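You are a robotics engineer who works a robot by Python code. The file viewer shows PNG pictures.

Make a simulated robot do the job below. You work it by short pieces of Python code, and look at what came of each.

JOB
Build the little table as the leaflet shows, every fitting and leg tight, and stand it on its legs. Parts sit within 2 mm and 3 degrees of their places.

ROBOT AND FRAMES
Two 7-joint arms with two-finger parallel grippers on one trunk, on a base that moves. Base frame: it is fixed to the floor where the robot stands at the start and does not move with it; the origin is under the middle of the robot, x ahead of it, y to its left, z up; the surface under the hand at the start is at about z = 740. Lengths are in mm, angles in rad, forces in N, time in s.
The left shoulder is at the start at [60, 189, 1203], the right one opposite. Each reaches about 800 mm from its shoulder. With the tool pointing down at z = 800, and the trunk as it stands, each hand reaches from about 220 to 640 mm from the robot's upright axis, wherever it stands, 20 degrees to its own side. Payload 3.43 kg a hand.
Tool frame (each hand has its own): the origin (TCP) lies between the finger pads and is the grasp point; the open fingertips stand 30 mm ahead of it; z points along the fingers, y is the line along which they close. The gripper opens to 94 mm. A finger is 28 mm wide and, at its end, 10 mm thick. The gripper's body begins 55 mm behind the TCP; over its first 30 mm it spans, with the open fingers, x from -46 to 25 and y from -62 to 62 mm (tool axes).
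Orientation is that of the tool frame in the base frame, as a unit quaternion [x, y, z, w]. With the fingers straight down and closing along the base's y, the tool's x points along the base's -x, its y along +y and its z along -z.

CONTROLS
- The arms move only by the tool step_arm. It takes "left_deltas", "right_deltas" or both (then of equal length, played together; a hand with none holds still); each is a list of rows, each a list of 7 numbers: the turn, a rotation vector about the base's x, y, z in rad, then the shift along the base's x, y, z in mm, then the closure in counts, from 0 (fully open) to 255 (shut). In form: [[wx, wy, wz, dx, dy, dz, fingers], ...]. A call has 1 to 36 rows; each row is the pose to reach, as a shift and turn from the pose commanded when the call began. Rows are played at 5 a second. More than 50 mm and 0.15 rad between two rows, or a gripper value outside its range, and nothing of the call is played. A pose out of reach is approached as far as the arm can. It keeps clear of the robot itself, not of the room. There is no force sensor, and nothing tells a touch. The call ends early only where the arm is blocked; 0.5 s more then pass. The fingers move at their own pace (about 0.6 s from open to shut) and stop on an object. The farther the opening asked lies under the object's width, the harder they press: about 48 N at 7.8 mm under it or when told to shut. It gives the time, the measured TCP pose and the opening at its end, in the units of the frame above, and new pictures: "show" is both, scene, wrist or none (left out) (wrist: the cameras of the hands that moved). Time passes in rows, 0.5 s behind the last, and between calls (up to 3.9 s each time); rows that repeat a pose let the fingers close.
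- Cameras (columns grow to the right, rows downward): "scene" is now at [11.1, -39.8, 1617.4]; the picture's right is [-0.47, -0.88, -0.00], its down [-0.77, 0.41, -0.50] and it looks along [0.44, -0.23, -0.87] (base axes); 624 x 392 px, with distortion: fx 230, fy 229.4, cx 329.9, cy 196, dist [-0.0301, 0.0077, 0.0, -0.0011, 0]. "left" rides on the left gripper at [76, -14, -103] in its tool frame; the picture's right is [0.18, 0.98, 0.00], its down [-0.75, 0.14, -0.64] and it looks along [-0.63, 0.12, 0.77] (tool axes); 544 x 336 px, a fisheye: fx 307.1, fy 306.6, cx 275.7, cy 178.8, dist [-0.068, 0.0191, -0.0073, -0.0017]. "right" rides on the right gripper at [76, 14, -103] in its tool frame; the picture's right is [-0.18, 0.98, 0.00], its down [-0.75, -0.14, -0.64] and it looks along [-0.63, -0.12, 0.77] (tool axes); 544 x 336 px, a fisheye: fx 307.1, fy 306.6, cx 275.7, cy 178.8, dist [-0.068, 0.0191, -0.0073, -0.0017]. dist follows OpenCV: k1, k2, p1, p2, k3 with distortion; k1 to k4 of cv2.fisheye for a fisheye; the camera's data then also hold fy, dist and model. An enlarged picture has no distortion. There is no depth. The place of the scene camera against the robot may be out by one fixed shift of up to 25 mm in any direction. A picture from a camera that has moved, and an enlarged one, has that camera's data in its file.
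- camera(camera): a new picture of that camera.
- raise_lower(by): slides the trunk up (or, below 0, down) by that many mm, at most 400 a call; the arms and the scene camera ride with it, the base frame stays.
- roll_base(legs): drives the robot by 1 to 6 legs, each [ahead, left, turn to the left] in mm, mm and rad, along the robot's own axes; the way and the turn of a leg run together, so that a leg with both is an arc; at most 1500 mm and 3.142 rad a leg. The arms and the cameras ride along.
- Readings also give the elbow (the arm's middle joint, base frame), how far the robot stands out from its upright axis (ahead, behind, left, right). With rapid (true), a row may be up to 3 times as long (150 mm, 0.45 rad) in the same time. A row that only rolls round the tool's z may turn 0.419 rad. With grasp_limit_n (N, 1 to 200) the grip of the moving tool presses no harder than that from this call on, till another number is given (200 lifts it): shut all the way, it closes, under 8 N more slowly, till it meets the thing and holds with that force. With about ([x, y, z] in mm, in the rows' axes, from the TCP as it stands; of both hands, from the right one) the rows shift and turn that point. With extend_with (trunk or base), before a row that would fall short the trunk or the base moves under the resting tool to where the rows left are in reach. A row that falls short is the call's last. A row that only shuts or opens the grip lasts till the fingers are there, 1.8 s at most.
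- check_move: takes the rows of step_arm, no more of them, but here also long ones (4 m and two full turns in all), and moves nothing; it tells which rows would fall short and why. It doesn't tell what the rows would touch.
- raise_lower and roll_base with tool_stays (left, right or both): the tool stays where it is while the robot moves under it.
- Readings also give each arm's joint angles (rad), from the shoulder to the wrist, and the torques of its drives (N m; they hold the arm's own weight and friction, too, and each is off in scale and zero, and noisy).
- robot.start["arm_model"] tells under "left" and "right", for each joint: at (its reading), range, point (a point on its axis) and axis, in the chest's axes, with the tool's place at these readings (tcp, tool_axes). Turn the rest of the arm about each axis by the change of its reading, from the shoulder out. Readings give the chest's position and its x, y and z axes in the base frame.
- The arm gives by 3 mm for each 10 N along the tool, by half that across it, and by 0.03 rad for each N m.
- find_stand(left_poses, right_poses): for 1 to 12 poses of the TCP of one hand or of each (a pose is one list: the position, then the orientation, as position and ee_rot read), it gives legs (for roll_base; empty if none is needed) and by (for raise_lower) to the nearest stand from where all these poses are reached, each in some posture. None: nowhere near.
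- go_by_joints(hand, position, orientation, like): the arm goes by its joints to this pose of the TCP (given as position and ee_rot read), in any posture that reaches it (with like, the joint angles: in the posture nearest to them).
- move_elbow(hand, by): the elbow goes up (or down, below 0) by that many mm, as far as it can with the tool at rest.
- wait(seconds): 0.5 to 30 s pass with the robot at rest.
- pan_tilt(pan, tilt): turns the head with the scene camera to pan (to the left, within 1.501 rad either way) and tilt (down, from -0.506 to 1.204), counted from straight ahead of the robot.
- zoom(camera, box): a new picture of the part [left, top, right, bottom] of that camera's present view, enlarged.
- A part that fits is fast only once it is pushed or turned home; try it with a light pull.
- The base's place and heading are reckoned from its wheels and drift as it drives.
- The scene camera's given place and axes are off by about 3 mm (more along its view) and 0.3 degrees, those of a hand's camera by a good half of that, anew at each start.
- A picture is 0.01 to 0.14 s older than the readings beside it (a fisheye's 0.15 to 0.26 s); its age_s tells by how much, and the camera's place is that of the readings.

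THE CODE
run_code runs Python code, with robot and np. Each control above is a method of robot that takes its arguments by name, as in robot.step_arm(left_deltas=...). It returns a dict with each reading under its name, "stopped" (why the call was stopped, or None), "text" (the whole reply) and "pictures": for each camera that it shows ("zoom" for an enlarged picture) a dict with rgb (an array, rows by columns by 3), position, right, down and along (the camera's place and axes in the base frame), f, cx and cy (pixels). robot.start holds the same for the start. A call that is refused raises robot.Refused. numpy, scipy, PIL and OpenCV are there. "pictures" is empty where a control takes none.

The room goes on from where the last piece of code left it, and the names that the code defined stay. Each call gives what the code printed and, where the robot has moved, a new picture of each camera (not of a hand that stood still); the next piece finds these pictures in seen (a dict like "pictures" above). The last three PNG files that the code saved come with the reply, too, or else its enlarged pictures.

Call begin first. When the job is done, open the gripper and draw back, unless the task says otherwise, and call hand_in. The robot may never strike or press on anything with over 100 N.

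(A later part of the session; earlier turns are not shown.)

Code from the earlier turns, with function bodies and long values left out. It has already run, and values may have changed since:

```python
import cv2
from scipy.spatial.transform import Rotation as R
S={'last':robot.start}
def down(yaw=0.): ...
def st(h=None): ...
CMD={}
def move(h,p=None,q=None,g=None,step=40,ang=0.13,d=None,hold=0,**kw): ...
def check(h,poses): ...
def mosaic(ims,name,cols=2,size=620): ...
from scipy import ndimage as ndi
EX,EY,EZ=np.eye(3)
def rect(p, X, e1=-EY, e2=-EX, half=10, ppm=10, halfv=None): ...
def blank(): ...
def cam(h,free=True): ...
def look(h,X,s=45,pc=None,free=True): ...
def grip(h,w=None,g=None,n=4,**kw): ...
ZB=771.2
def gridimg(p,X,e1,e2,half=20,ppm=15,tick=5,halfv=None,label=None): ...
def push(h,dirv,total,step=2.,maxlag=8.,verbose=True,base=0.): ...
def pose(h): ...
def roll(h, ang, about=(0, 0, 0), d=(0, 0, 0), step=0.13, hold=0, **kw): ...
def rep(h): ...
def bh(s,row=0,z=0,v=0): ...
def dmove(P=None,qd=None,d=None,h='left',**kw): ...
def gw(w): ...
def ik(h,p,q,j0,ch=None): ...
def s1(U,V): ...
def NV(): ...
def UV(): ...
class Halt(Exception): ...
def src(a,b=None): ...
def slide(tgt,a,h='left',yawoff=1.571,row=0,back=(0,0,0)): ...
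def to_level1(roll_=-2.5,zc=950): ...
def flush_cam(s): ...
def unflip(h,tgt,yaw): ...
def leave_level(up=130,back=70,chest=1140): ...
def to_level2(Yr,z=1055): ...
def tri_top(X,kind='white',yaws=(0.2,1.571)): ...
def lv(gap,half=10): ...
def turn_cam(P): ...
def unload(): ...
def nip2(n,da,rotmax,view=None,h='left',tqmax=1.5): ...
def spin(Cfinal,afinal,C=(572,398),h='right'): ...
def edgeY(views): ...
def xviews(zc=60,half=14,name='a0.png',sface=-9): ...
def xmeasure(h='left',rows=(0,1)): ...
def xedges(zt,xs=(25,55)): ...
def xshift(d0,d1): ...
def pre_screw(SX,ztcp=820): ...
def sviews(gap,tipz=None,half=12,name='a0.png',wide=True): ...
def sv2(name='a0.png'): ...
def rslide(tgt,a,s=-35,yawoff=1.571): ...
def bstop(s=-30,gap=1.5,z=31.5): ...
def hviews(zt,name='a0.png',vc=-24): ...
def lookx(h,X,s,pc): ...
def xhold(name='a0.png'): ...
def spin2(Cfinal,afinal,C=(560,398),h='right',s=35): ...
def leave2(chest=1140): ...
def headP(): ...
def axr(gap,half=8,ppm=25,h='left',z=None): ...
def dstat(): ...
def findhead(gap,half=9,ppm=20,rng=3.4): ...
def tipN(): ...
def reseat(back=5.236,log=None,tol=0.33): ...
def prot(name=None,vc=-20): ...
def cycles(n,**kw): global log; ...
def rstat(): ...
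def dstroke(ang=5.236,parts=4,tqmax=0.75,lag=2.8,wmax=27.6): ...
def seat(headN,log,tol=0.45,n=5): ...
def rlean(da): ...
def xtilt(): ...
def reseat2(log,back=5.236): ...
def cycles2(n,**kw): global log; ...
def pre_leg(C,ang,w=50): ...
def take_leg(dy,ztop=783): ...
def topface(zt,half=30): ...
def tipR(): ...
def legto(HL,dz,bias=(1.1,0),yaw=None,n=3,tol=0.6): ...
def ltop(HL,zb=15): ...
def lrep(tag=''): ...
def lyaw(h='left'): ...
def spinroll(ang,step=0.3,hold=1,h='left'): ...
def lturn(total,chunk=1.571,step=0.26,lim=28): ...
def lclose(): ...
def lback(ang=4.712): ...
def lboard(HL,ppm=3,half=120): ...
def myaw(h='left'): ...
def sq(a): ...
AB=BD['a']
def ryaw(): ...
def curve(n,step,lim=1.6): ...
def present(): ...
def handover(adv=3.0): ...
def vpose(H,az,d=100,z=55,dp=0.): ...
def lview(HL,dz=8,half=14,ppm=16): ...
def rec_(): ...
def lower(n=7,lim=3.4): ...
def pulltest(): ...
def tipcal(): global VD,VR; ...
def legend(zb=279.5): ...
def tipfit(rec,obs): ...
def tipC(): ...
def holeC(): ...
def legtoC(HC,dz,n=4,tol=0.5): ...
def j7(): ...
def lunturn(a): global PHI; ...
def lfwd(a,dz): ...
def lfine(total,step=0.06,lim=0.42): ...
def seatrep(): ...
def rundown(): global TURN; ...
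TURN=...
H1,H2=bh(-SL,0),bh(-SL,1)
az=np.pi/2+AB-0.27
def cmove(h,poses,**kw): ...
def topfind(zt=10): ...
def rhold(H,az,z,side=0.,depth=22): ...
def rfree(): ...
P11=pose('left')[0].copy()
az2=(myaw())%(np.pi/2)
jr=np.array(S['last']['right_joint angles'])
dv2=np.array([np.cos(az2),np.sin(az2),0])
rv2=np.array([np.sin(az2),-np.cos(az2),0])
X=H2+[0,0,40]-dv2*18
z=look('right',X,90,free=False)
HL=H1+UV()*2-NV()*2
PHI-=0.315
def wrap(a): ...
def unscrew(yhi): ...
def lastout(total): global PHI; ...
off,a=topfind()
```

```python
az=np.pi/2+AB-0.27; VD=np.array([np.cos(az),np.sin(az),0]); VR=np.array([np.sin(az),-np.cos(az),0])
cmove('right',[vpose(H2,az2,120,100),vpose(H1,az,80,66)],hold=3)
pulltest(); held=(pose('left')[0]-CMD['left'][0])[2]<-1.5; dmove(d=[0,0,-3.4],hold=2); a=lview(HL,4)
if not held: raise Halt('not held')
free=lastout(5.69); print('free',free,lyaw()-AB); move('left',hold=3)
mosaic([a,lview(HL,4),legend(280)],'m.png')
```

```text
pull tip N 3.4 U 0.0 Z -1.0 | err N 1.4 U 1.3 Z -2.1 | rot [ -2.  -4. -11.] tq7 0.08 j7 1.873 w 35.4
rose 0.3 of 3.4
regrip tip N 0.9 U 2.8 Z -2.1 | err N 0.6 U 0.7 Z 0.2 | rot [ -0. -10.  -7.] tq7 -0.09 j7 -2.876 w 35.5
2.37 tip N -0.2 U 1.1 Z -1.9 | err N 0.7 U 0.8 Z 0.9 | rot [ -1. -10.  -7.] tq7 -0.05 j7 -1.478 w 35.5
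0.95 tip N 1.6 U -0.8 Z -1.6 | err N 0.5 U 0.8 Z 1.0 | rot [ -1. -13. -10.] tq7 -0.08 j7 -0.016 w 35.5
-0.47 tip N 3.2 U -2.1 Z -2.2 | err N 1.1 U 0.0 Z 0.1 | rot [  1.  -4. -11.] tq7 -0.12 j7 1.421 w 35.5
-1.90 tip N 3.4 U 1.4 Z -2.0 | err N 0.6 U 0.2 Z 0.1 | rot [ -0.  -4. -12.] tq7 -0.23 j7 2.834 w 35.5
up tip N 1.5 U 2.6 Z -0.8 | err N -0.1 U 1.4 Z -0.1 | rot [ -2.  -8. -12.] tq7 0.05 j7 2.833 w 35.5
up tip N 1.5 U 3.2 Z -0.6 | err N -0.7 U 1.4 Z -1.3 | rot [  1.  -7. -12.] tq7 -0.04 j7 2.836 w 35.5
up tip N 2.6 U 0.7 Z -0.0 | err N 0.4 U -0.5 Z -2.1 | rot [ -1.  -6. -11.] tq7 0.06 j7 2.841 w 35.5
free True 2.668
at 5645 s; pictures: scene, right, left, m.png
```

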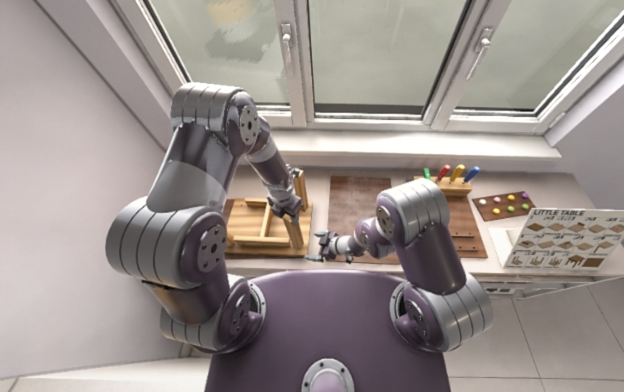

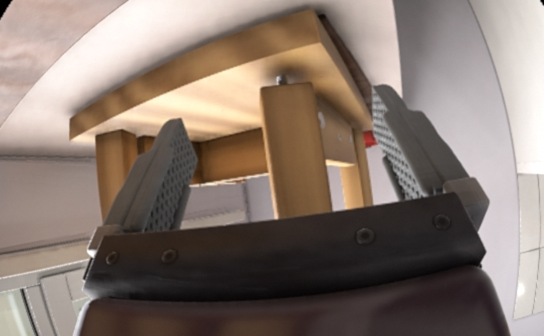

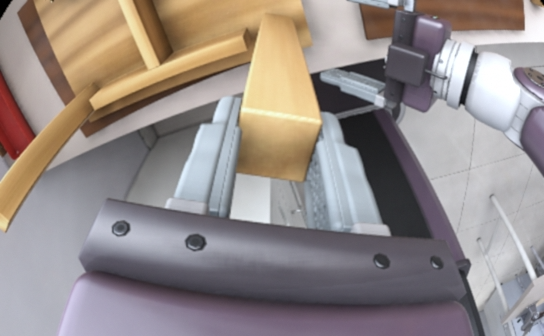

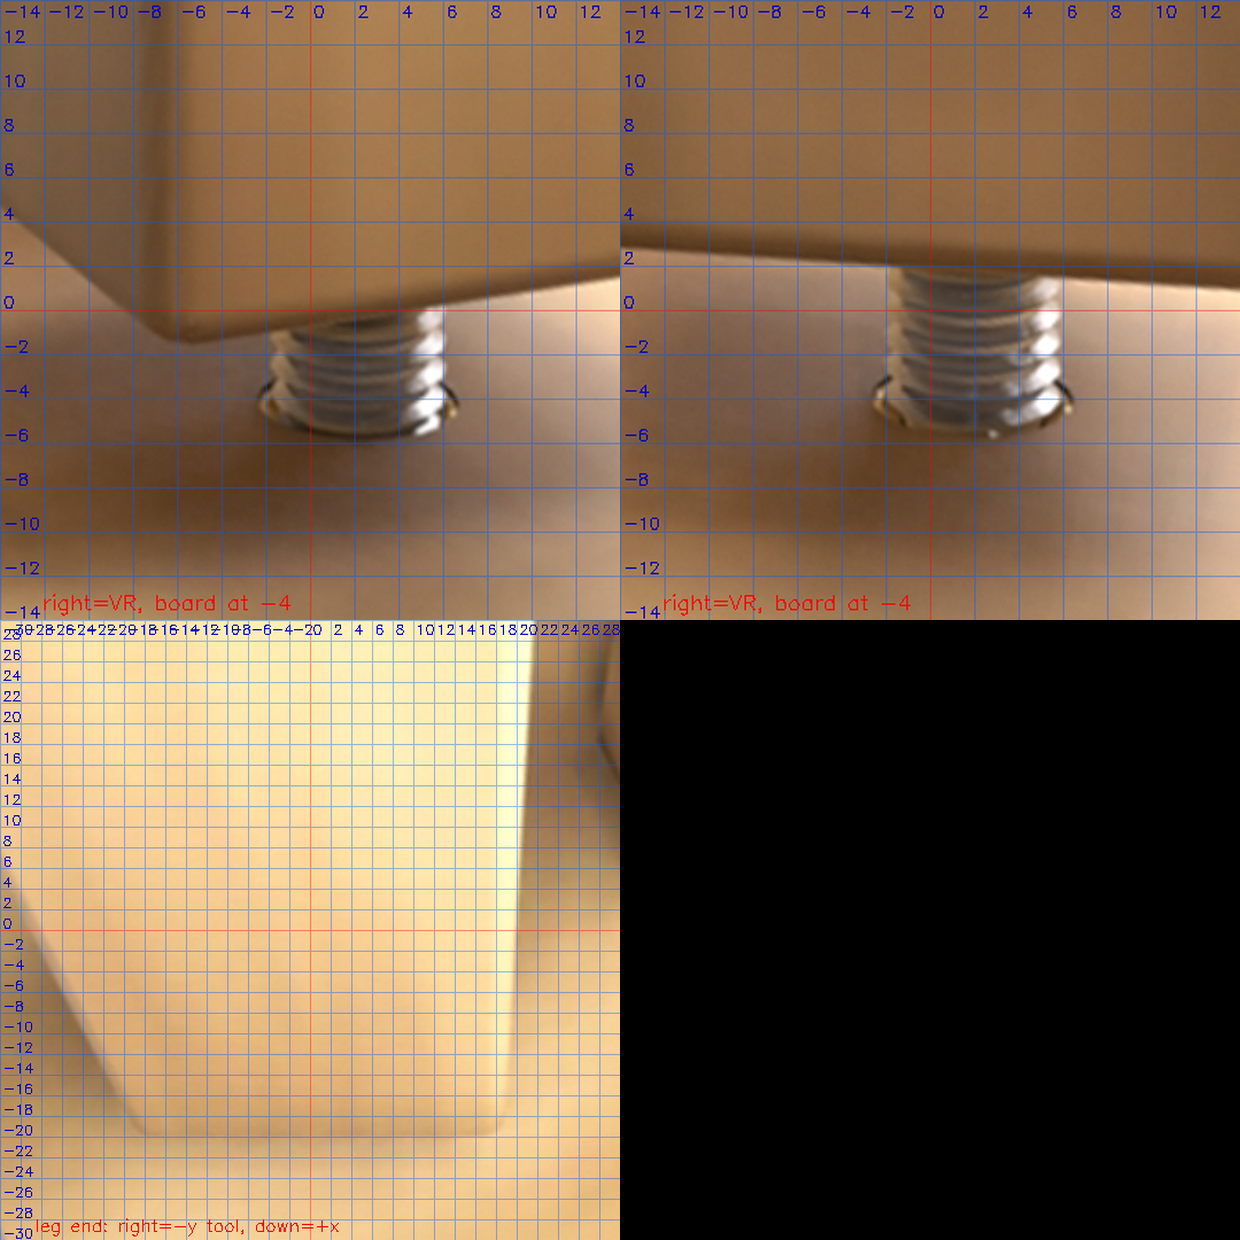

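```python
print(S['last']["left joints allow a turn about the tool's z of"],S['last']['left_joint angles'])
p,q=CMD['left']
for a in (0.15,0.3,0.6,1.0): print(a,check('left',[(p,q*R.from_euler('z',-a))])[:160])
roll('left',-0.14,hold=2); PHI-=0.14; lrep()
move('left',d=[0,0,1.0],hold=3); lrep()
mosaic([lview(HL,4)],'m.png')
```

```text
[5.76, -0.175] [-0.201, 0.344, 0.726, 1.813, -0.01, 0.262, 2.84]
0.15 every row is in reach
0.3 every row is in reach
0.6 left hand would fall short: row 1 (row 1: joint 7 at its end (1 is at the shoulder); short by 0.0 mm and 0.314 rad; another posture of the arm reaches the last 
1.0 left hand would fall short: row 1 (row 1: joint 7 at its end (1 is at the shoulder); short by 0.0 mm and 0.716 rad; another posture of the arm reaches the last 
 tip N 2.0 U 1.2 Z -0.3 | err N 0.5 U -0.3 Z -2.4 | rot [ -2.  -8. -10.] tq7 -0.01 j7 2.965 w 35.5
 tip N 2.0 U 2.7 Z 1.3 | err N 0.6 U 1.3 Z -1.8 | rot [ -2.  -8. -10.] tq7 0.07 j7 2.969 w 35.5
at 5647 s; pictures: scene, left, m.png
```

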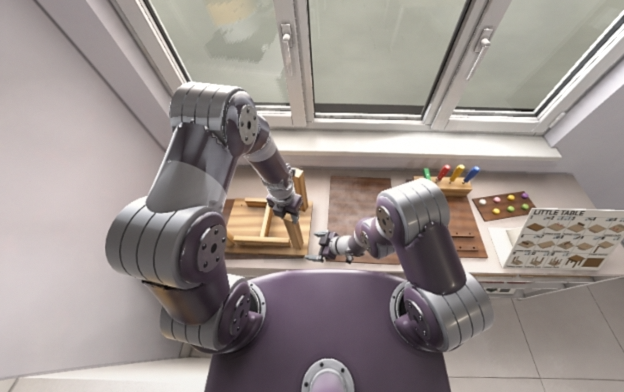

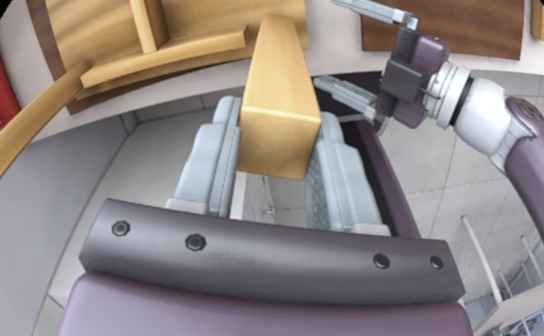

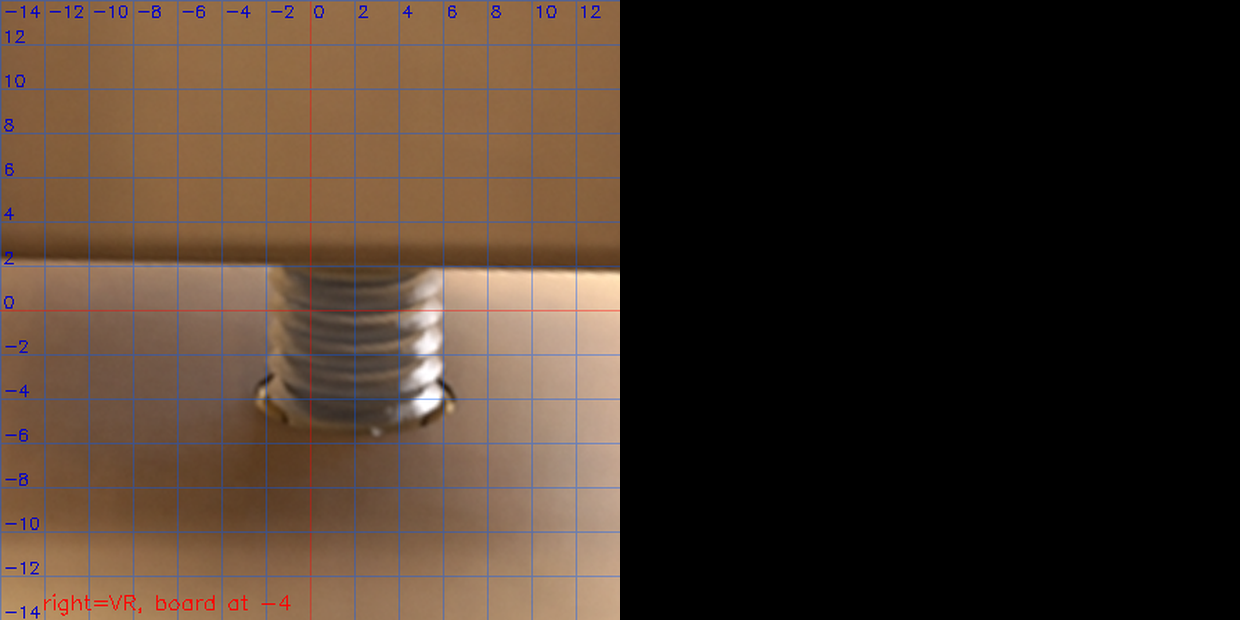

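```python
move('left',d=[0,0,-4.0],hold=1); lrep()
roll('left',2.13,d=[0,0,-0.42],step=0.15); roll('left',2.13,d=[0,0,-0.42],step=0.15,hold=2); PHI+=4.26; lrep('%.2f'%PHI)
def lastout(total,back=4.712):
    global PHI
    grip('left',42,n=4); lfwd(back,0.0); lrep('regrip'); move('left',d=[0,0,-0.8])
    for k in range(4):
        roll('left',-total/4,step=0.15,d=[0,0,0.25],hold=1); PHI-=total/4; lrep('%.2f'%PHI)
    for k in range(3):
        move('left',d=[0,0,1.4],hold=1); lrep('up')
        if (pose('left')[0]-CMD['left'][0])[2]<-2.4: break
lastout(5.69,1.571); print(lyaw()-AB); move('left',hold=3)
mosaic([lview(HL,4),legend(280)],'m.png')
```

```text
tip N 2.6 U 2.4 Z 1.3 | err N -0.1 U 1.3 Z 2.2 | rot [ -2.  -4. -10.] tq7 0.07 j7 2.965 w 35.5
2.22 tip N -0.1 U -0.7 Z -0.9 | err N 1.3 U -0.2 Z 0.8 | rot [  0. -12. -14.] tq7 0.06 j7 -1.337 w 35.5
regrip tip N 1.4 U 3.6 Z -0.7 | err N 0.6 U 1.3 Z 1.0 | rot [  0.  -8. -10.] tq7 -0.13 j7 -2.869 w 35.8
0.80 tip N -0.8 U 1.7 Z -0.7 | err N 0.7 U 1.1 Z 1.6 | rot [ 0. -9. -4.] tq7 -0.02 j7 -1.48 w 35.8
-0.62 tip N 1.1 U 0.1 Z 0.3 | err N 0.9 U 0.1 Z 2.3 | rot [-5. -9. -6.] tq7 0.05 j7 -0.003 w 35.8
-2.04 tip N 3.2 U -0.8 Z -1.3 | err N 1.3 U -0.3 Z 0.5 | rot [-1. -9. -6.] tq7 0.06 j7 1.449 w 35.8
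-3.47 tip N 2.2 U 1.2 Z -0.8 | err N 0.6 U 0.0 Z 0.7 | rot [ -2.  -8. -13.] tq7 0.1 j7 2.841 w 35.8
up tip N 3.1 U 0.5 Z 0.4 | err N 1.5 U -0.1 Z 0.5 | rot [ -4.  -7. -10.] tq7 -0.3 j7 2.833 w 35.4
up tip N 2.6 U 3.4 Z 0.5 | err N 1.0 U 2.2 Z -0.8 | rot [ -2.  -8. -13.] tq7 0.01 j7 2.831 w 35.4
up tip N 2.5 U 0.5 Z 2.1 | err N 0.9 U -0.6 Z -0.6 | rot [ -2.  -8. -13.] tq7 -0.09 j7 2.833 w 35.4
2.6670000000000003
at 5673 s; pictures: scene, left, m.png
```

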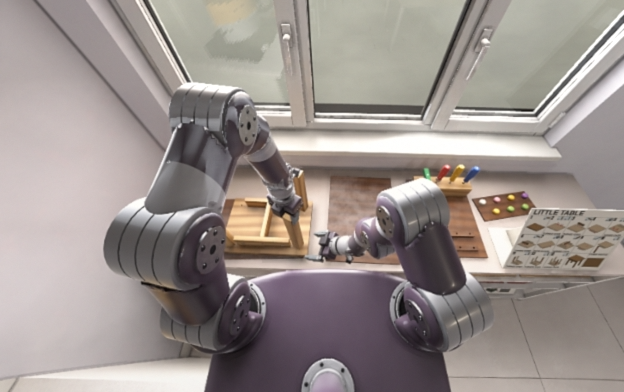

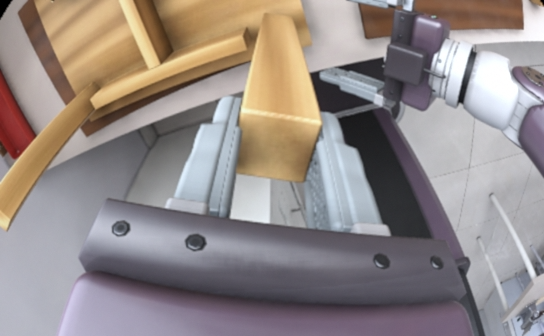

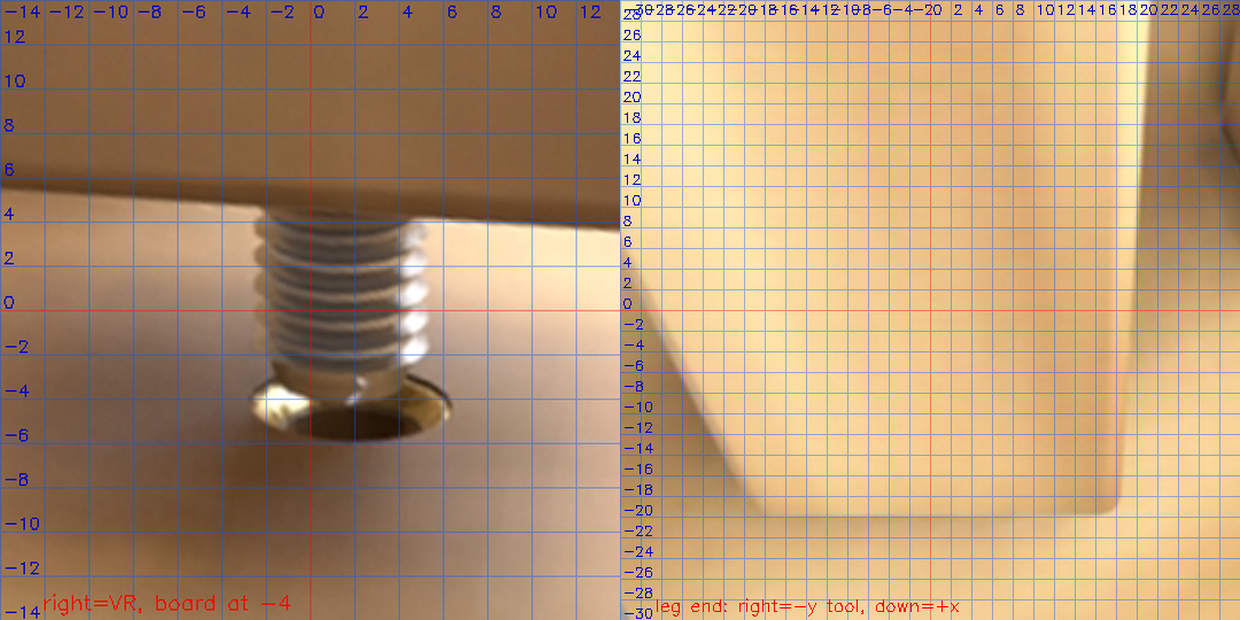

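```python
def restart(Y,first):
    global TURN
    roll('left',(lyaw()-AB)%(2*np.pi)-(Y-0.25),hold=1)
    lower(lim=3.0); move('left',d=[0,0,-0.5],hold=1)
    roll('left',-0.25,step=0.06,hold=3); lrep('settled'); print('start yaw',(myaw()-AB)%(2*np.pi))
def firststroke(first):
    global TURN
    TURN=0
    for k in range(5):
        roll('left',first/5,d=[0,0,-0.2],step=0.12,hold=1); TURN+=first/5; lrep(k)
        if abs(dstat()['rot'])>35: raise Halt('torque')
    pulltest(); held=(pose('left')[0]-CMD['left'][0])[2]<-1.5; dmove(d=[0,0,-3.4],hold=2); lrep()
    if not held: raise Halt('not held')
move('left',d=VR*0.5); restart(2.58,5.6); mosaic([lview(HL,4)],'m.png')
```

```text
tip N 3.3 U -0.1 Z 0.2 | err N 1.1 U -0.3 Z -1.3 | rot [ -3.  -7. -11.] tq7 -0.06 j7 2.505 w 35.4
 tip N 3.6 U 2.0 Z -1.3 | err N 1.3 U 0.6 Z -1.6 | rot [ -0. -10. -11.] tq7 -0.11 j7 2.519 w 35.4
 tip N 4.2 U 1.8 Z -1.4 | err N 1.4 U 1.1 Z -0.5 | rot [ -1.  -7. -11.] tq7 -0.57 j7 2.51 w 35.4
 tip N 4.2 U 1.9 Z -1.7 | err N 1.4 U 1.1 Z 0.4 | rot [ -1.  -7. -11.] tq7 -0.08 j7 2.506 w 35.4
 tip N 4.4 U 1.0 Z -1.7 | err N 1.6 U 0.2 Z 1.6 | rot [ -1.  -7. -11.] tq7 -0.07 j7 2.512 w 35.4
 tip N 3.1 U 1.1 Z -1.5 | err N 0.3 U 0.4 Z 3.0 | rot [ -1.  -7. -11.] tq7 -0.04 j7 2.508 w 35.4
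settled tip N 3.8 U 0.5 Z -2.2 | err N 0.5 U -0.3 Z 2.8 | rot [-0. -4. -2.] tq7 -0.08 j7 2.745 w 35.4
start yaw 2.58196263827844
at 5681 s; pictures: scene, left, m.png
```

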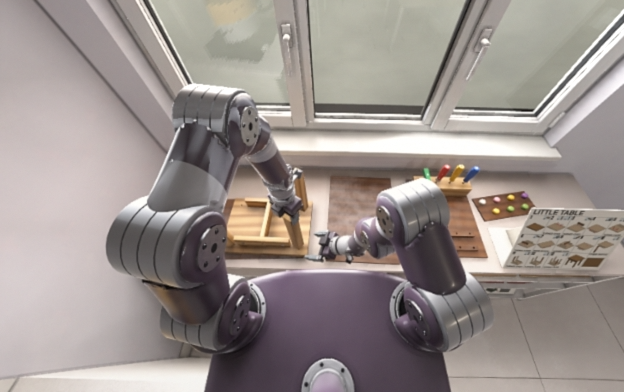

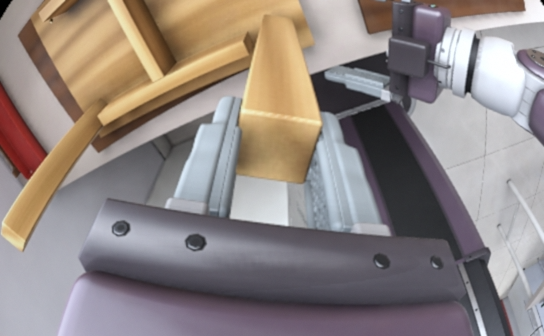

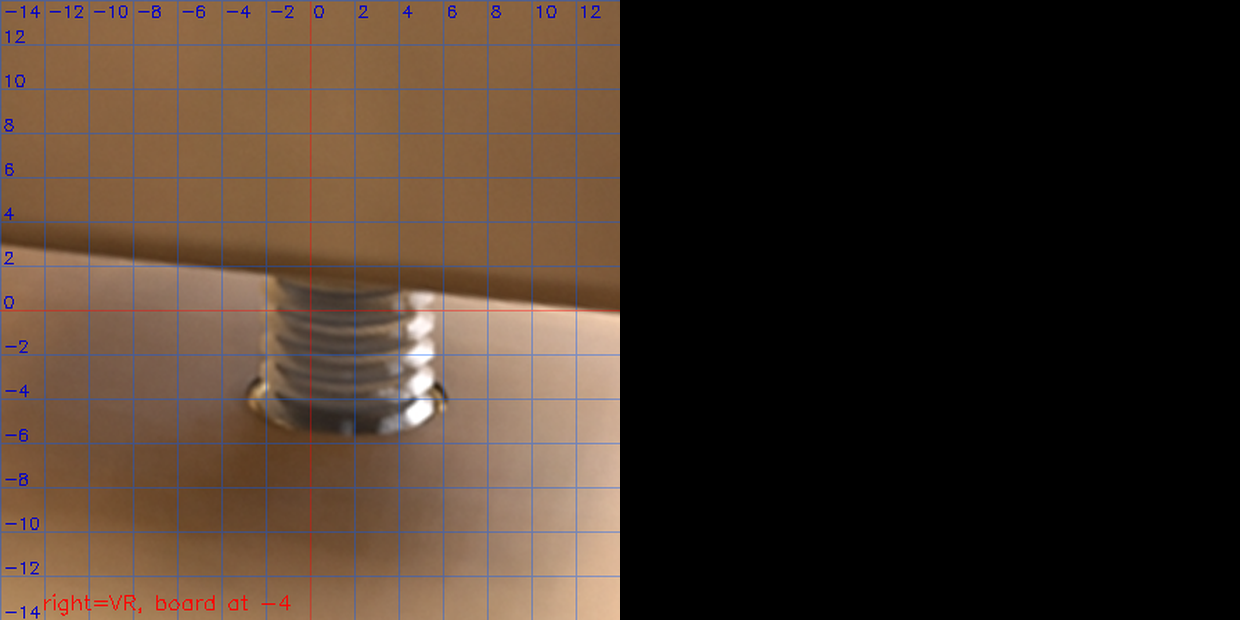

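```python
firststroke(5.6); grip('left',42,n=4); off,a=topfind()
if np.abs(off).max()>4.5: raise Halt('off')
grip('left',66,n=3); move('left',d=CMD['left'][1].apply(off*0.6))
rundown(); mosaic([a,lview(HL,0,half=30,ppm=10)],'m.png')
```

```text
0 tip N 3.8 U -1.1 Z -2.7 | err N -0.0 U -0.2 Z 2.5 | rot [  4.  -7. -12.] tq7 0.06 j7 1.658 w 35.4
1 tip N 3.4 U -1.5 Z -2.0 | err N 1.5 U -0.9 Z 3.4 | rot [ -3. -12. -12.] tq7 -0.11 j7 0.543 w 35.4
2 tip N -0.0 U 0.6 Z -5.0 | err N 0.8 U 1.7 Z 0.6 | rot [  1.  -8. -12.] tq7 0.03 j7 -0.654 w 35.4
3 tip N 0.6 U 2.8 Z -4.8 | err N 2.3 U 0.8 Z 1.0 | rot [ 5. -7. -5.] tq7 -0.1 j7 -1.766 w 35.4
4 tip N 4.7 U 4.2 Z -4.7 | err N 2.4 U 1.6 Z 1.3 | rot [ 1. -4. -7.] tq7 0.13 j7 -2.868 w 35.4
pull tip N 0.8 U 2.7 Z -2.8 | err N -0.5 U 0.6 Z -1.9 | rot [ 0. -8. -5.] tq7 -0.11 j7 -2.868 w 35.4
rose 1.9 of 5.1
 tip N 1.4 U 3.0 Z -2.7 | err N -0.4 U 0.6 Z 1.6 | rot [ 1. -6. -5.] tq7 -0.11 j7 -2.868 w 35.4
leg top in tool: x -1.3 y -0.2 width 36.2
turned 4.71 [(-0.07, 10), (-0.08, 14), (-0.08, 11)] w 35.7 errZ 1.0
turned 4.71 [(0.09, 5), (0.07, 13), (0.13, 13)] w 35.4 errZ -0.9
turned 4.71 [(0.13, 12), (0.07, 13), (-0.06, 13)] w 35.4 errZ -0.5
turned 4.71 [(-0.11, 16), (0.05, 13), (-0.02, 10)] w 35.6 errZ 0.3
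turned 4.71 [(0.02, 4), (0.15, 11), (-0.04, 15)] w 35.6 errZ 0.8
turned 4.71 [(-0.11, 10), (-0.07, 10), (0.12, 5)] w 35.5 errZ -0.4
turned 4.71 [(0.11, 14), (0.0, 11), (-0.08, 15)] w 35.7 errZ -0.1
turned 4.71 [(0.0, 5), (-0.03, 11), (0.05, 13)] w 35.6 errZ -0.2
turned 4.71 [(0.1, 7), (-0.06, 14), (-0.01, 13)] w 35.4 errZ -0.2
turned 4.71 [(0.09, 10), (0.05, 10), (0.01, 11)] w 35.6 errZ 0.1
turned 1.48 [(0.14, 8), (0.12, 11), (0.0, 10), (0.11, 12)] w 35.7 errZ 0.1
TORQUE [(1.44, 0.23, 16), (1.5, -0.02, 12), (1.56, 0.1, 14), (1.62, 0.07, 18), (1.68, -0.2, 20), (1.74, -0.7, 32)]
TURN 55.94 past square -0.066 {'tq': -0.74, 'rot': 23, 'lag': -0.6, 'w': 35.7, 'j7': -1.395, 'rw': 93.4} -> at 2.4 Nm: 0.065
at 5848 s; pictures: scene, left, m.png
```

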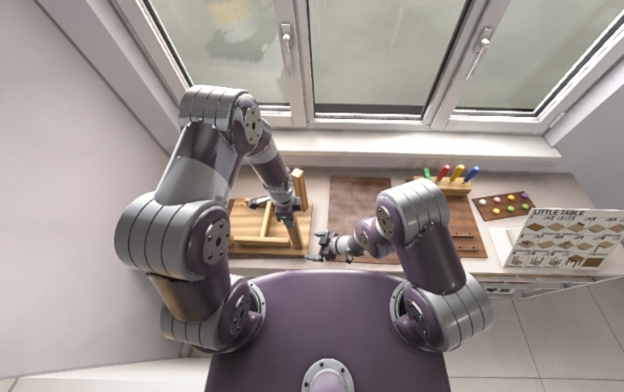

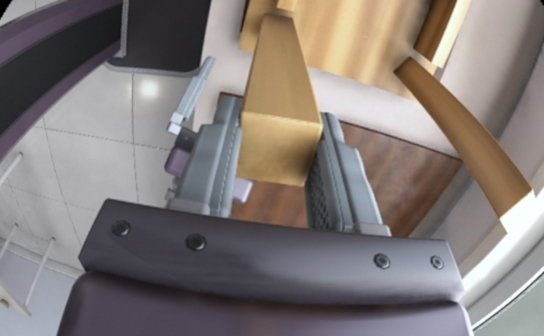

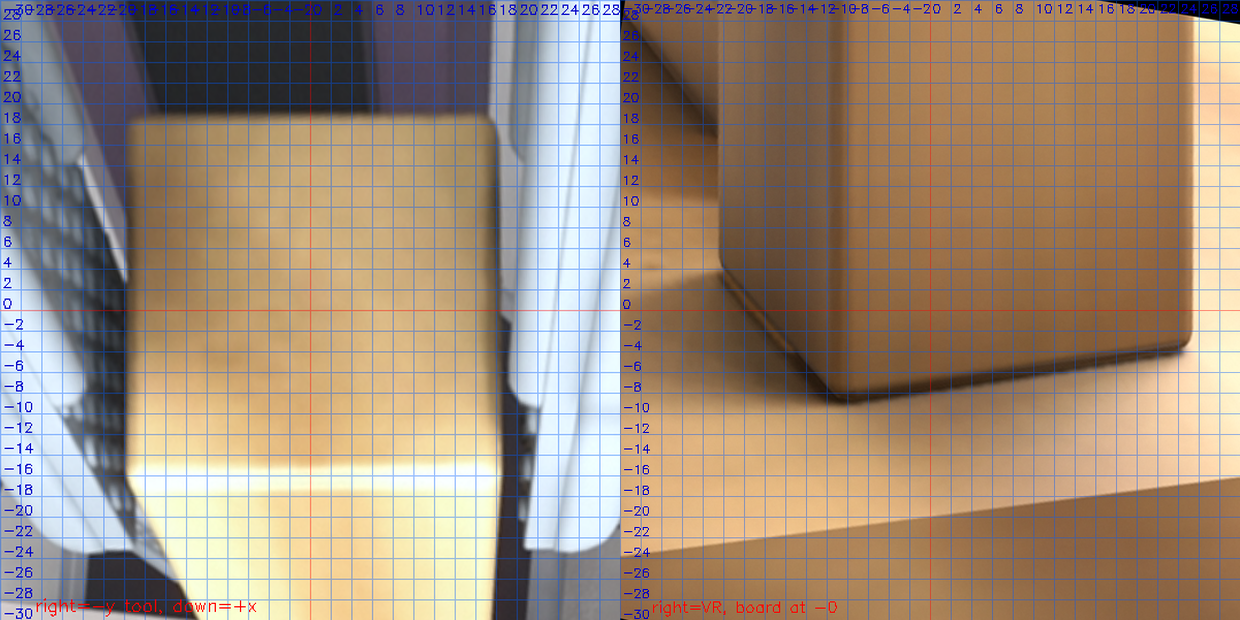

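```python
roll('left',-0.015)
cmove('right',[vpose(H2,az2,130,110),vpose(H2,az2,80,110)]); rhold(H2,az2,110,-1.4,21)
r0=pose('right')[0].copy()
def tighten(lim=2.5):
    c=curve(12,0.02,lim=lim-0.5); c+=curve(12,0.01,lim=lim); print(c[-8:])
    roll('left',-dstat()['rot']/1000+0.008,step=0.03,hold=2); print(dstat(),-sq(myaw()-AB))
def linefit(pc,X,e1,e2,half,halfv,ppm=8):
    # strongest edge running along e1 near X; returns its slope (d e2 / d e1) and offset
    im=cv2.GaussianBlur(rect(pc,X,e1,e2,half,ppm,halfv).astype(np.float32),(0,0),1.5)
    g=np.sqrt(np.abs(cv2.Sobel(im,cv2.CV_32F,0,1)).sum(2)); h,w=g.shape; u=np.arange(w)-w/2; best=(-1,)
    for s in np.arange(-0.16,0.16,0.002):
        rows=np.arange(h)[:,None]+s*u[None,:]; v=ndi.map_coordinates(g,[rows,np.broadcast_to(np.arange(w),rows.shape)],order=1).mean(1)
        if v.max()>best[0]: best=(v.max(),s,v.argmax()/ppm-halfv)
    return round(float(best[1]),3),round(float(best[2]),1)
def legangle(H):
    # hand square to the board, open, above the leg; returns pictures
    pc=cam('left'); z=look('left',np.r_[H[:2],ZB+270],130,free=False)
    a=gridimg(z,np.r_[H[:2],ZB+270],-UV(),-NV(),28,11,2,label='leg top, board axes')
    C=np.r_[H[:2],ZB+270]
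    print('top edges (slope, + = clockwise):',linefit(z,C+NV()*18,-UV(),-NV(),14,6),linefit(z,C-NV()*18,-UV(),-NV(),14,6),linefit(z,C+UV()*18,-NV(),UV(),14,6),linefit(z,C-UV()*18,-NV(),UV(),14,6))
    b=gridimg(pc,bh(0,0.5),-UV(),-NV(),220,2.8,20,halfv=160,label='board plane about centre')
    print('board edges:',[linefit(pc,bh(s,0.5)+NV()*n,-UV(),-NV(),70,8,ppm=4) for s,n in((0,135),(0,-135))],[linefit(pc,bh(s,0.5),-NV(),UV(),50,8,ppm=4) for s in(-190,190)])
    return [a,b]
tighten(2.5)
grip('left',66,n=4); rfree(); move('left',d=[0,0,50],step=20); move('left',q=down(AB),hold=4)
mosaic(legangle(HL),'m.png')
```

```text
[0.7 2.  0.1]
p [642.9 148.4 879.9] err [-1.9 -0.2 -1.3] rot(tool) [-4.  4.  3.] j7 -2.274 tq7 -0.01 w 39.6
[(0.107, -2.08, 66, 37.1, -0.1), (0.115, -2.11, 67, 37.2, -0.1), (0.123, -1.85, 70, 37.5, -0.1), (0.133, -2.02, 69, 37.4, -0.1), (0.142, -2.34, 70, 38.1, -0.1), (0.154, -2.06, 68, 38.3, -0.1), (0.165, -2.14, 68, 38.3, -0.1), (0.171, -2.03, 71, 38.8, -0.1)]
{'tq': -0.85, 'rot': 32, 'lag': -0.5, 'w': 37.8, 'j7': -1.607, 'rw': 39.6} 0.14679998101086378
top edges (slope, + = clockwise): (0.06, 0.0) (0.052, -2.1) (0.054, -0.2) (0.048, 0.1)
board edges: [(0.0, 7.0), (0.0, 2.5)] [(0.008, 0.0), (0.006, -1.2)]
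at 5875 s; pictures: scene, right, left, m.png
```

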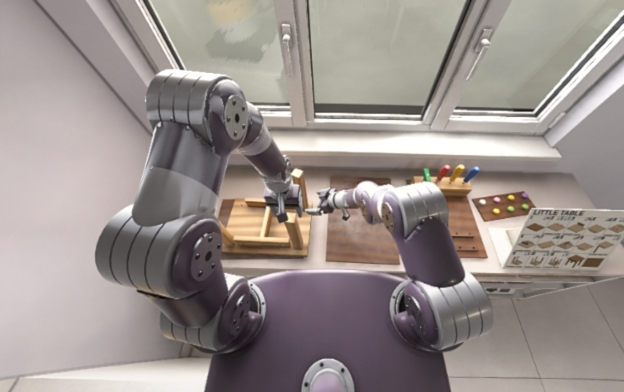

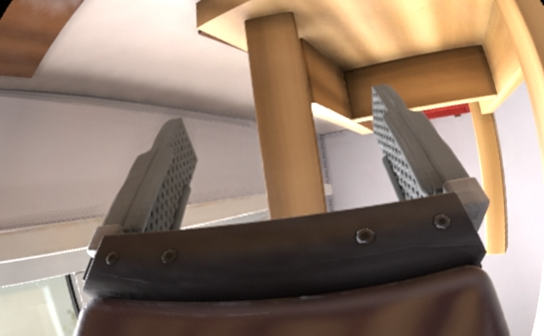

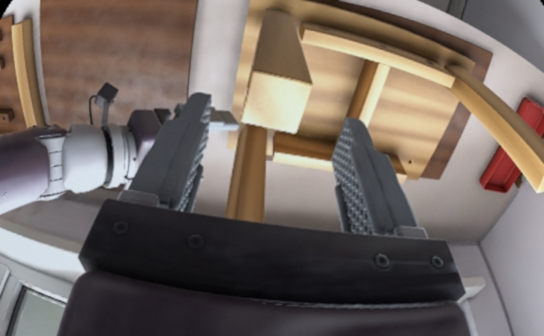

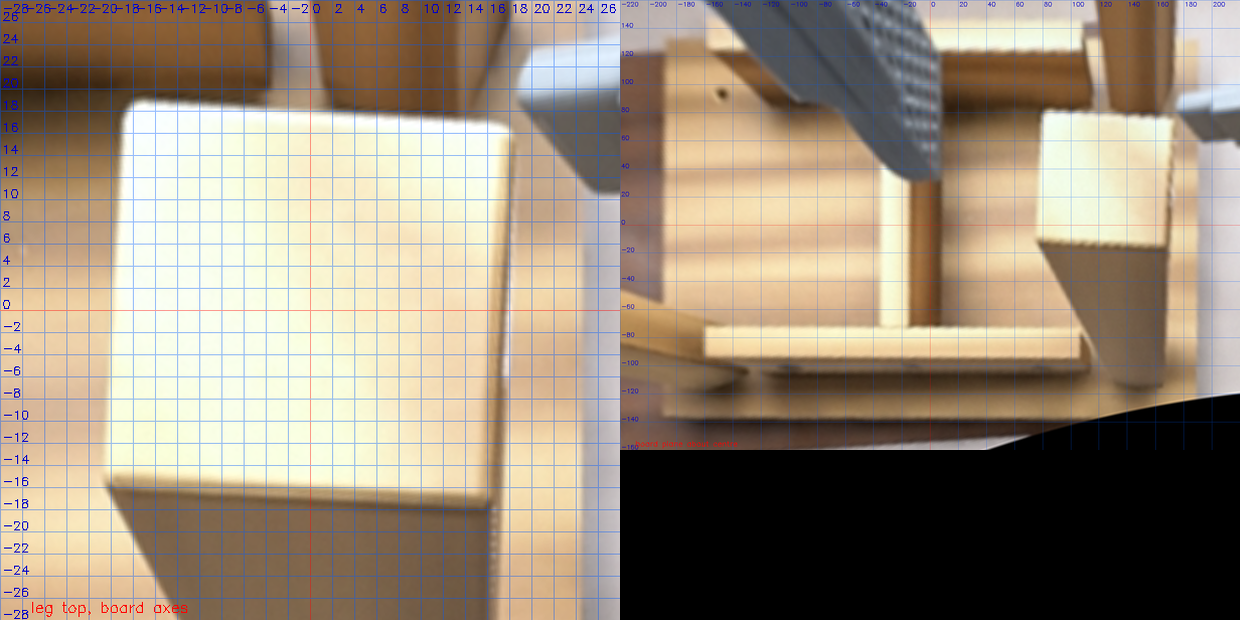

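```python
rhold(H2,az2,110,-1.4,21)
move('left',q=down(AB-0.05)); move('left',d=[0,0,ZB+279-CMD['left'][0][2]],step=15,hold=4); off,a=topfind()
move('left',d=CMD['left'][1].apply(off*0.8)); move('left',d=[0,0,-26],step=10,hold=1)
w=grip('left',g=255,n=6); print(w); r0=pose('right')[0].copy()
c=[]
for k in range(12):
    c+=curve(1,0.015,lim=9)
    if c[-1][3]>w+0.7 or c[-1][1]<-2.75: break
for x in c: print(x)
roll('left',-dstat()['rot']/1000+0.008,step=0.03,hold=2); print(dstat(),-sq(myaw()-AB)); mosaic([a],'m.png')
```

```text
[0.3 0.4 0.7]
p [642.3 148.3 879. ] err [-2.  -0.6 -2.2] rot(tool) [2. 1. 3.] j7 -2.299 tq7 -0.04 w 39.6
leg top in tool: x 0.2 y 1.4 width 35.5
40.3
(0.057, 0.2, 8, 40.3, 0.0)
(0.059, -0.06, 21, 40.3, 0.0)
(0.068, -0.55, 27, 40.3, 0.0)
(0.074, -0.9, 36, 40.3, 0.0)
(0.081, -0.92, 44, 40.3, 0.0)
(0.084, -1.31, 56, 40.3, 0.0)
(0.091, -1.63, 64, 40.4, 0.0)
(0.106, -1.69, 64, 40.6, 0.0)
(0.12, -1.71, 65, 40.6, -0.1)
(0.131, -2.02, 69, 41.1, -0.1)
{'tq': -0.66, 'rot': 25, 'lag': -0.1, 'w': 40.7, 'j7': 0.045, 'rw': 39.6} 0.11403774569518377
at 5891 s; pictures: scene, right, left, m.png
```

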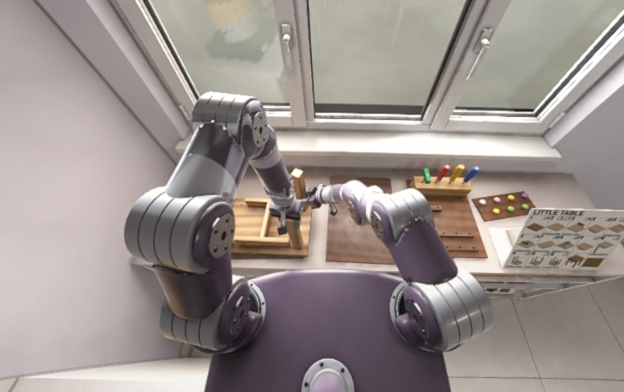

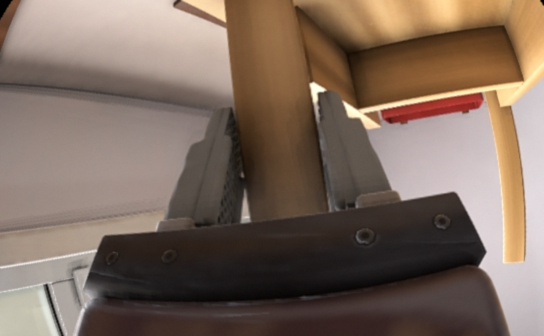

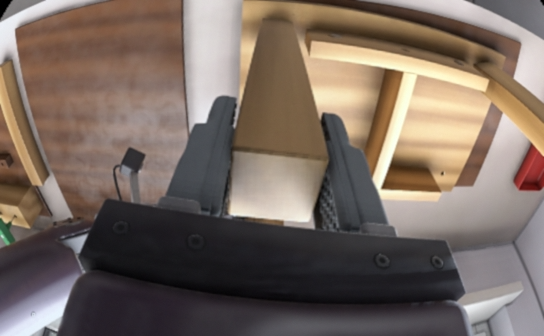

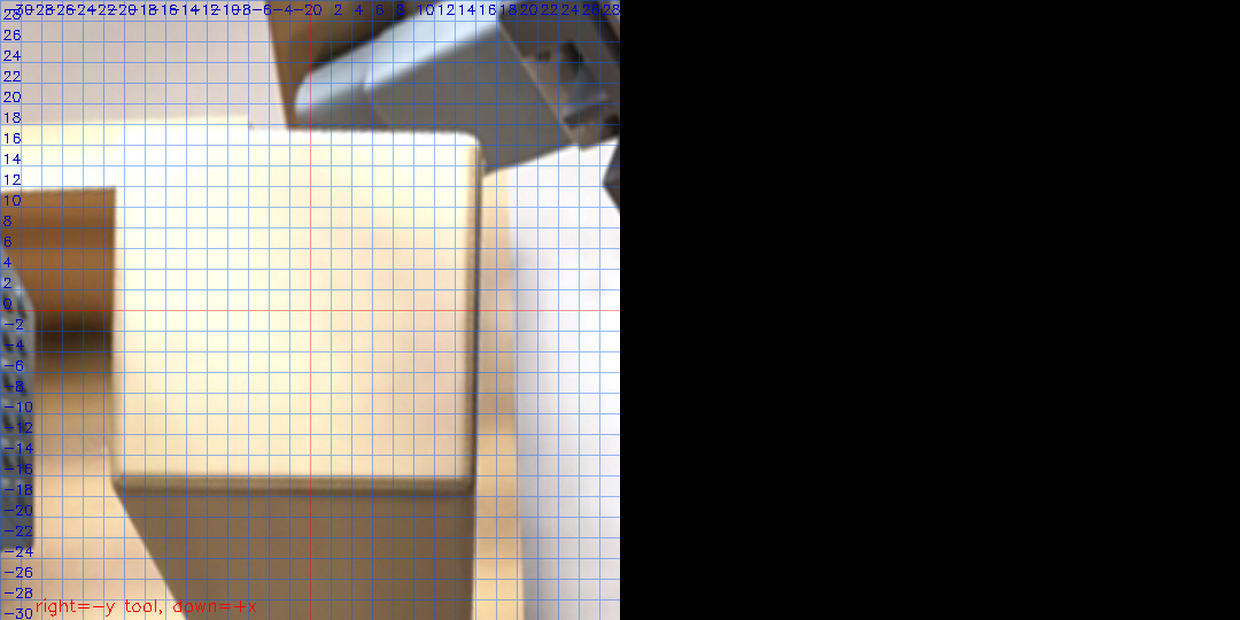

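```python
roll('left',-0.02); grip('left',66,n=4); rfree(); move('left',d=[0,0,85],step=20)
HL=H2+UV()*1.5-NV()*2
VD=np.array([np.cos(az2),np.sin(az2),0]); VR=np.array([np.sin(az2),-np.cos(az2),0])
cmove('right',[vpose(H2,az2,110,110),vpose(H2,az2,105,58)])
move('left',[P11[0]-0.5,P11[1]-0.5,1105],down(AB+1.168),hold=1); move('left',d=[0,0,ZB+279.3-1105],step=15,hold=4); st('left')
off,a=topfind()
if np.abs(off).max()>4.5: mosaic([a],'m.png'); raise Halt('off')
move('left',d=CMD['left'][1].apply(off*0.8)); lclose(); PHI=55.0
unscrew(1.69); lrep(); pulltest(); held=(pose('left')[0]-CMD['left'][0])[2]<-1.5; dmove(d=[0,0,-3.4],hold=2); print(held)
mosaic([a,topfind()[1],lview(HL,4)],'m.png')
```

```text
left p [ 653.3  168.2 1051.4] x [-0.418, -0.908, -0.006] z [-0.002, 0.007, -1.0] grip 66.1 j [-0.15, 0.942, 0.337, 1.114, -0.014, 0.749, 1.293]
leg top in tool: x -1.5 y 0.4 width 34.8
phi 54.48 0.01 9 35.2 1.805 errZ 0.7
phi 49.77 -0.1 11 35.4 1.813 errZ -0.6
phi 45.05 0.0 8 35.7 1.808 errZ 1.3
phi 40.34 0.07 18 35.6 1.812 errZ 1.6
phi 35.63 0.01 11 35.4 1.812 errZ 2.0
phi 30.92 -0.12 11 35.3 1.808 errZ 1.4
phi 26.20 0.04 11 35.6 1.808 errZ 0.4
phi 21.49 0.05 14 35.7 1.812 errZ 1.1
phi 16.78 -0.08 9 35.3 1.808 errZ 0.7
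phi 12.07 -0.02 14 35.3 1.806 errZ 1.0
phi 7.35 0.05 14 35.4 1.81 errZ 1.2
phi 4.21 -0.02 11 35.3 1.801 errZ 0.3
 tip N 2.7 U 0.2 Z -1.7 | err N 0.4 U 1.4 Z 0.3 | rot [  0.  -4. -11.] tq7 -0.02 j7 1.801 w 35.3
pull tip N 3.8 U 0.8 Z -1.6 | err N 0.4 U 1.1 Z -3.0 | rot [ 4. -7. -6.] tq7 -0.08 j7 1.801 w 35.3
rose 0.1 of 3.4
True
leg top in tool: x 0.4 y 0.8 width 34.5
at 6037 s; pictures: scene, right, left, m.png
```

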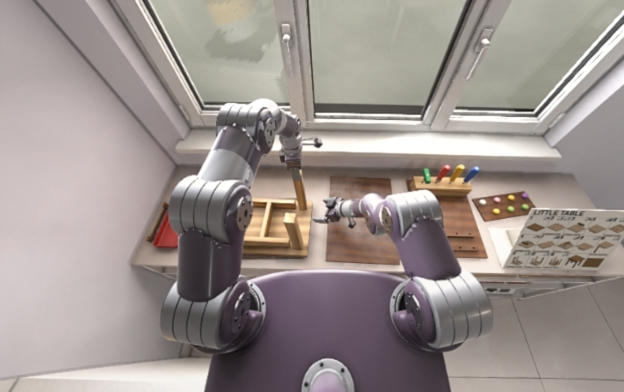

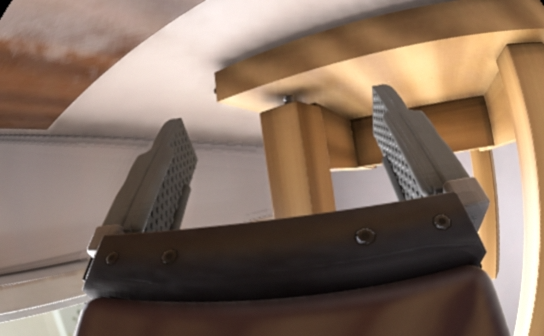

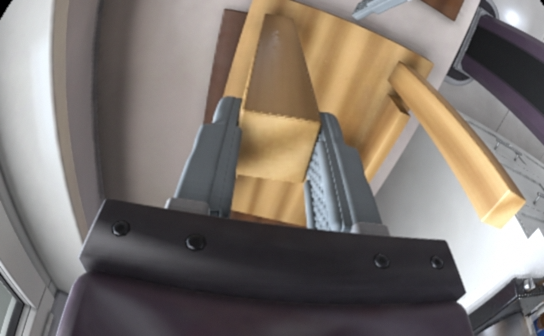

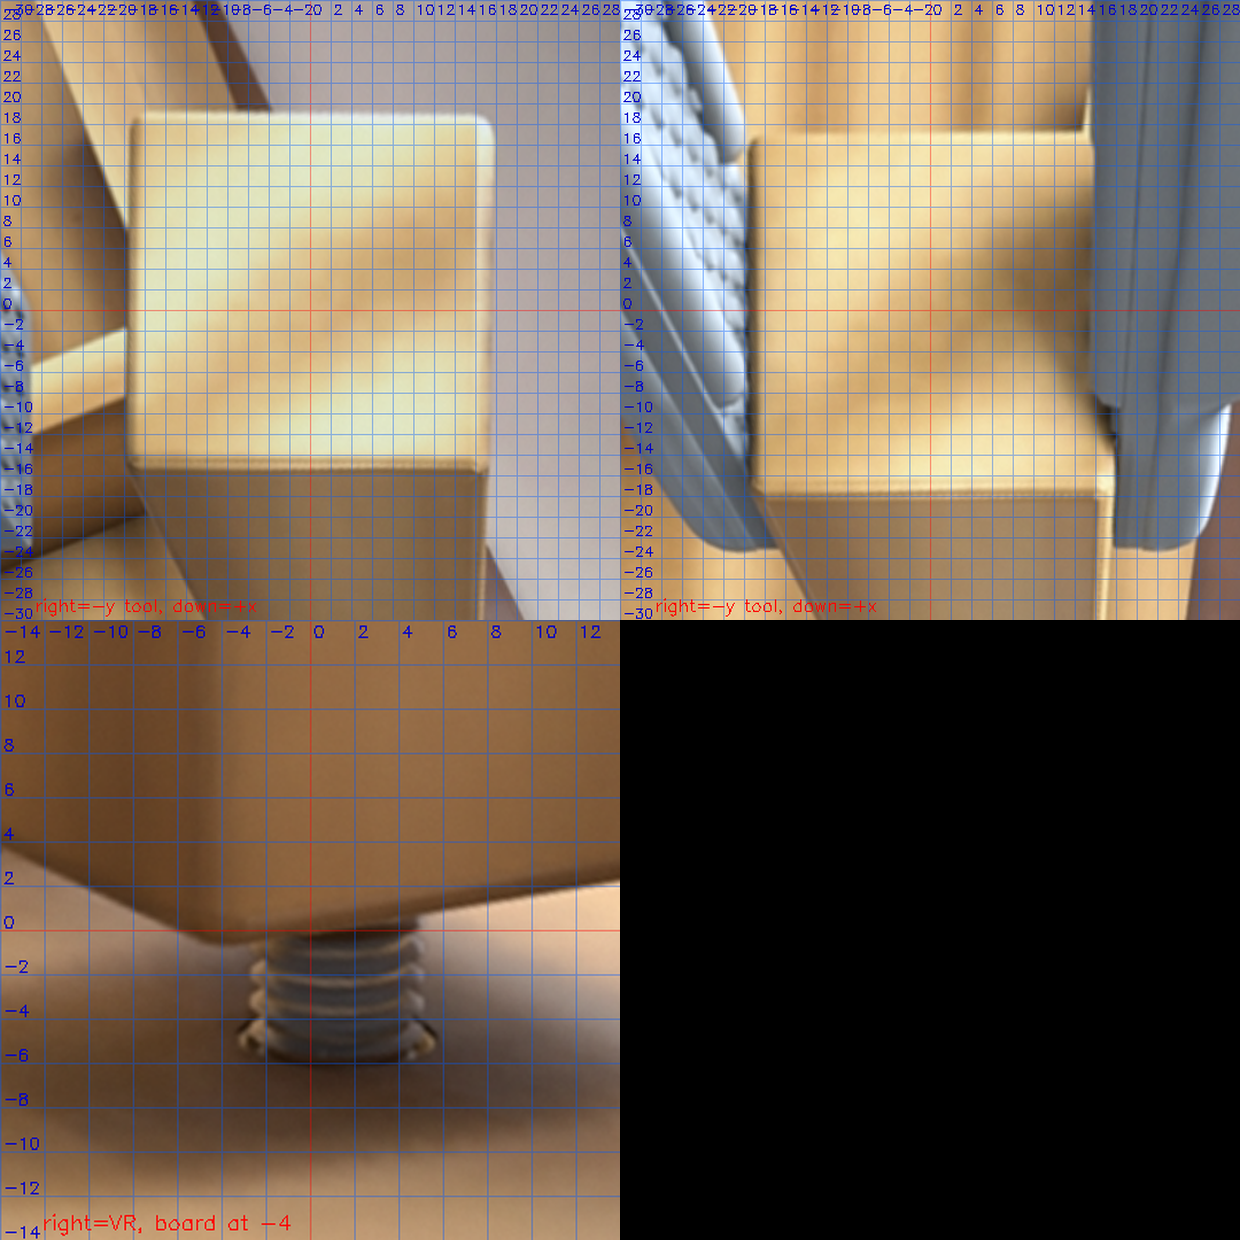

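```python
lastout(5.75); print(lyaw()-AB); move('left',hold=3)
mosaic([lview(HL,4),legend(280)],'m.png')
```

```text
regrip tip N 2.1 U 2.8 Z -1.8 | err N 0.7 U 0.3 Z 0.2 | rot [ 1. -4. -5.] tq7 -0.01 j7 -2.918 w 35.3
2.78 tip N -1.3 U 1.7 Z -1.5 | err N 0.9 U 0.5 Z 1.0 | rot [  1.  -6. -11.] tq7 0.03 j7 -1.491 w 35.3
1.34 tip N -0.2 U -2.1 Z -2.3 | err N 1.6 U -0.4 Z -0.0 | rot [ 1. -4. -8.] tq7 0.07 j7 -0.047 w 35.3
-0.10 tip N 3.3 U -1.8 Z -2.0 | err N 1.5 U -0.4 Z 0.0 | rot [  0.  -6. -13.] tq7 0.01 j7 1.408 w 35.3
-1.54 tip N 2.8 U 1.6 Z -2.0 | err N 1.1 U -0.2 Z -0.2 | rot [  1.  -7. -14.] tq7 -0.05 j7 2.841 w 35.3
up tip N 2.8 U 1.6 Z -2.0 | err N 1.1 U -0.2 Z -1.6 | rot [  1.  -7. -13.] tq7 -0.05 j7 2.84 w 35.3
up tip N 2.5 U 1.9 Z -0.5 | err N 0.8 U 0.7 Z -1.5 | rot [ -1.  -6. -13.] tq7 0.03 j7 2.838 w 35.3
up tip N 4.2 U 2.6 Z 1.2 | err N 2.0 U 0.2 Z -1.2 | rot [  3.  -6. -10.] tq7 -0.04 j7 2.838 w 35.3
2.7279999999999993
at 6057 s; pictures: scene, left, m.png
```

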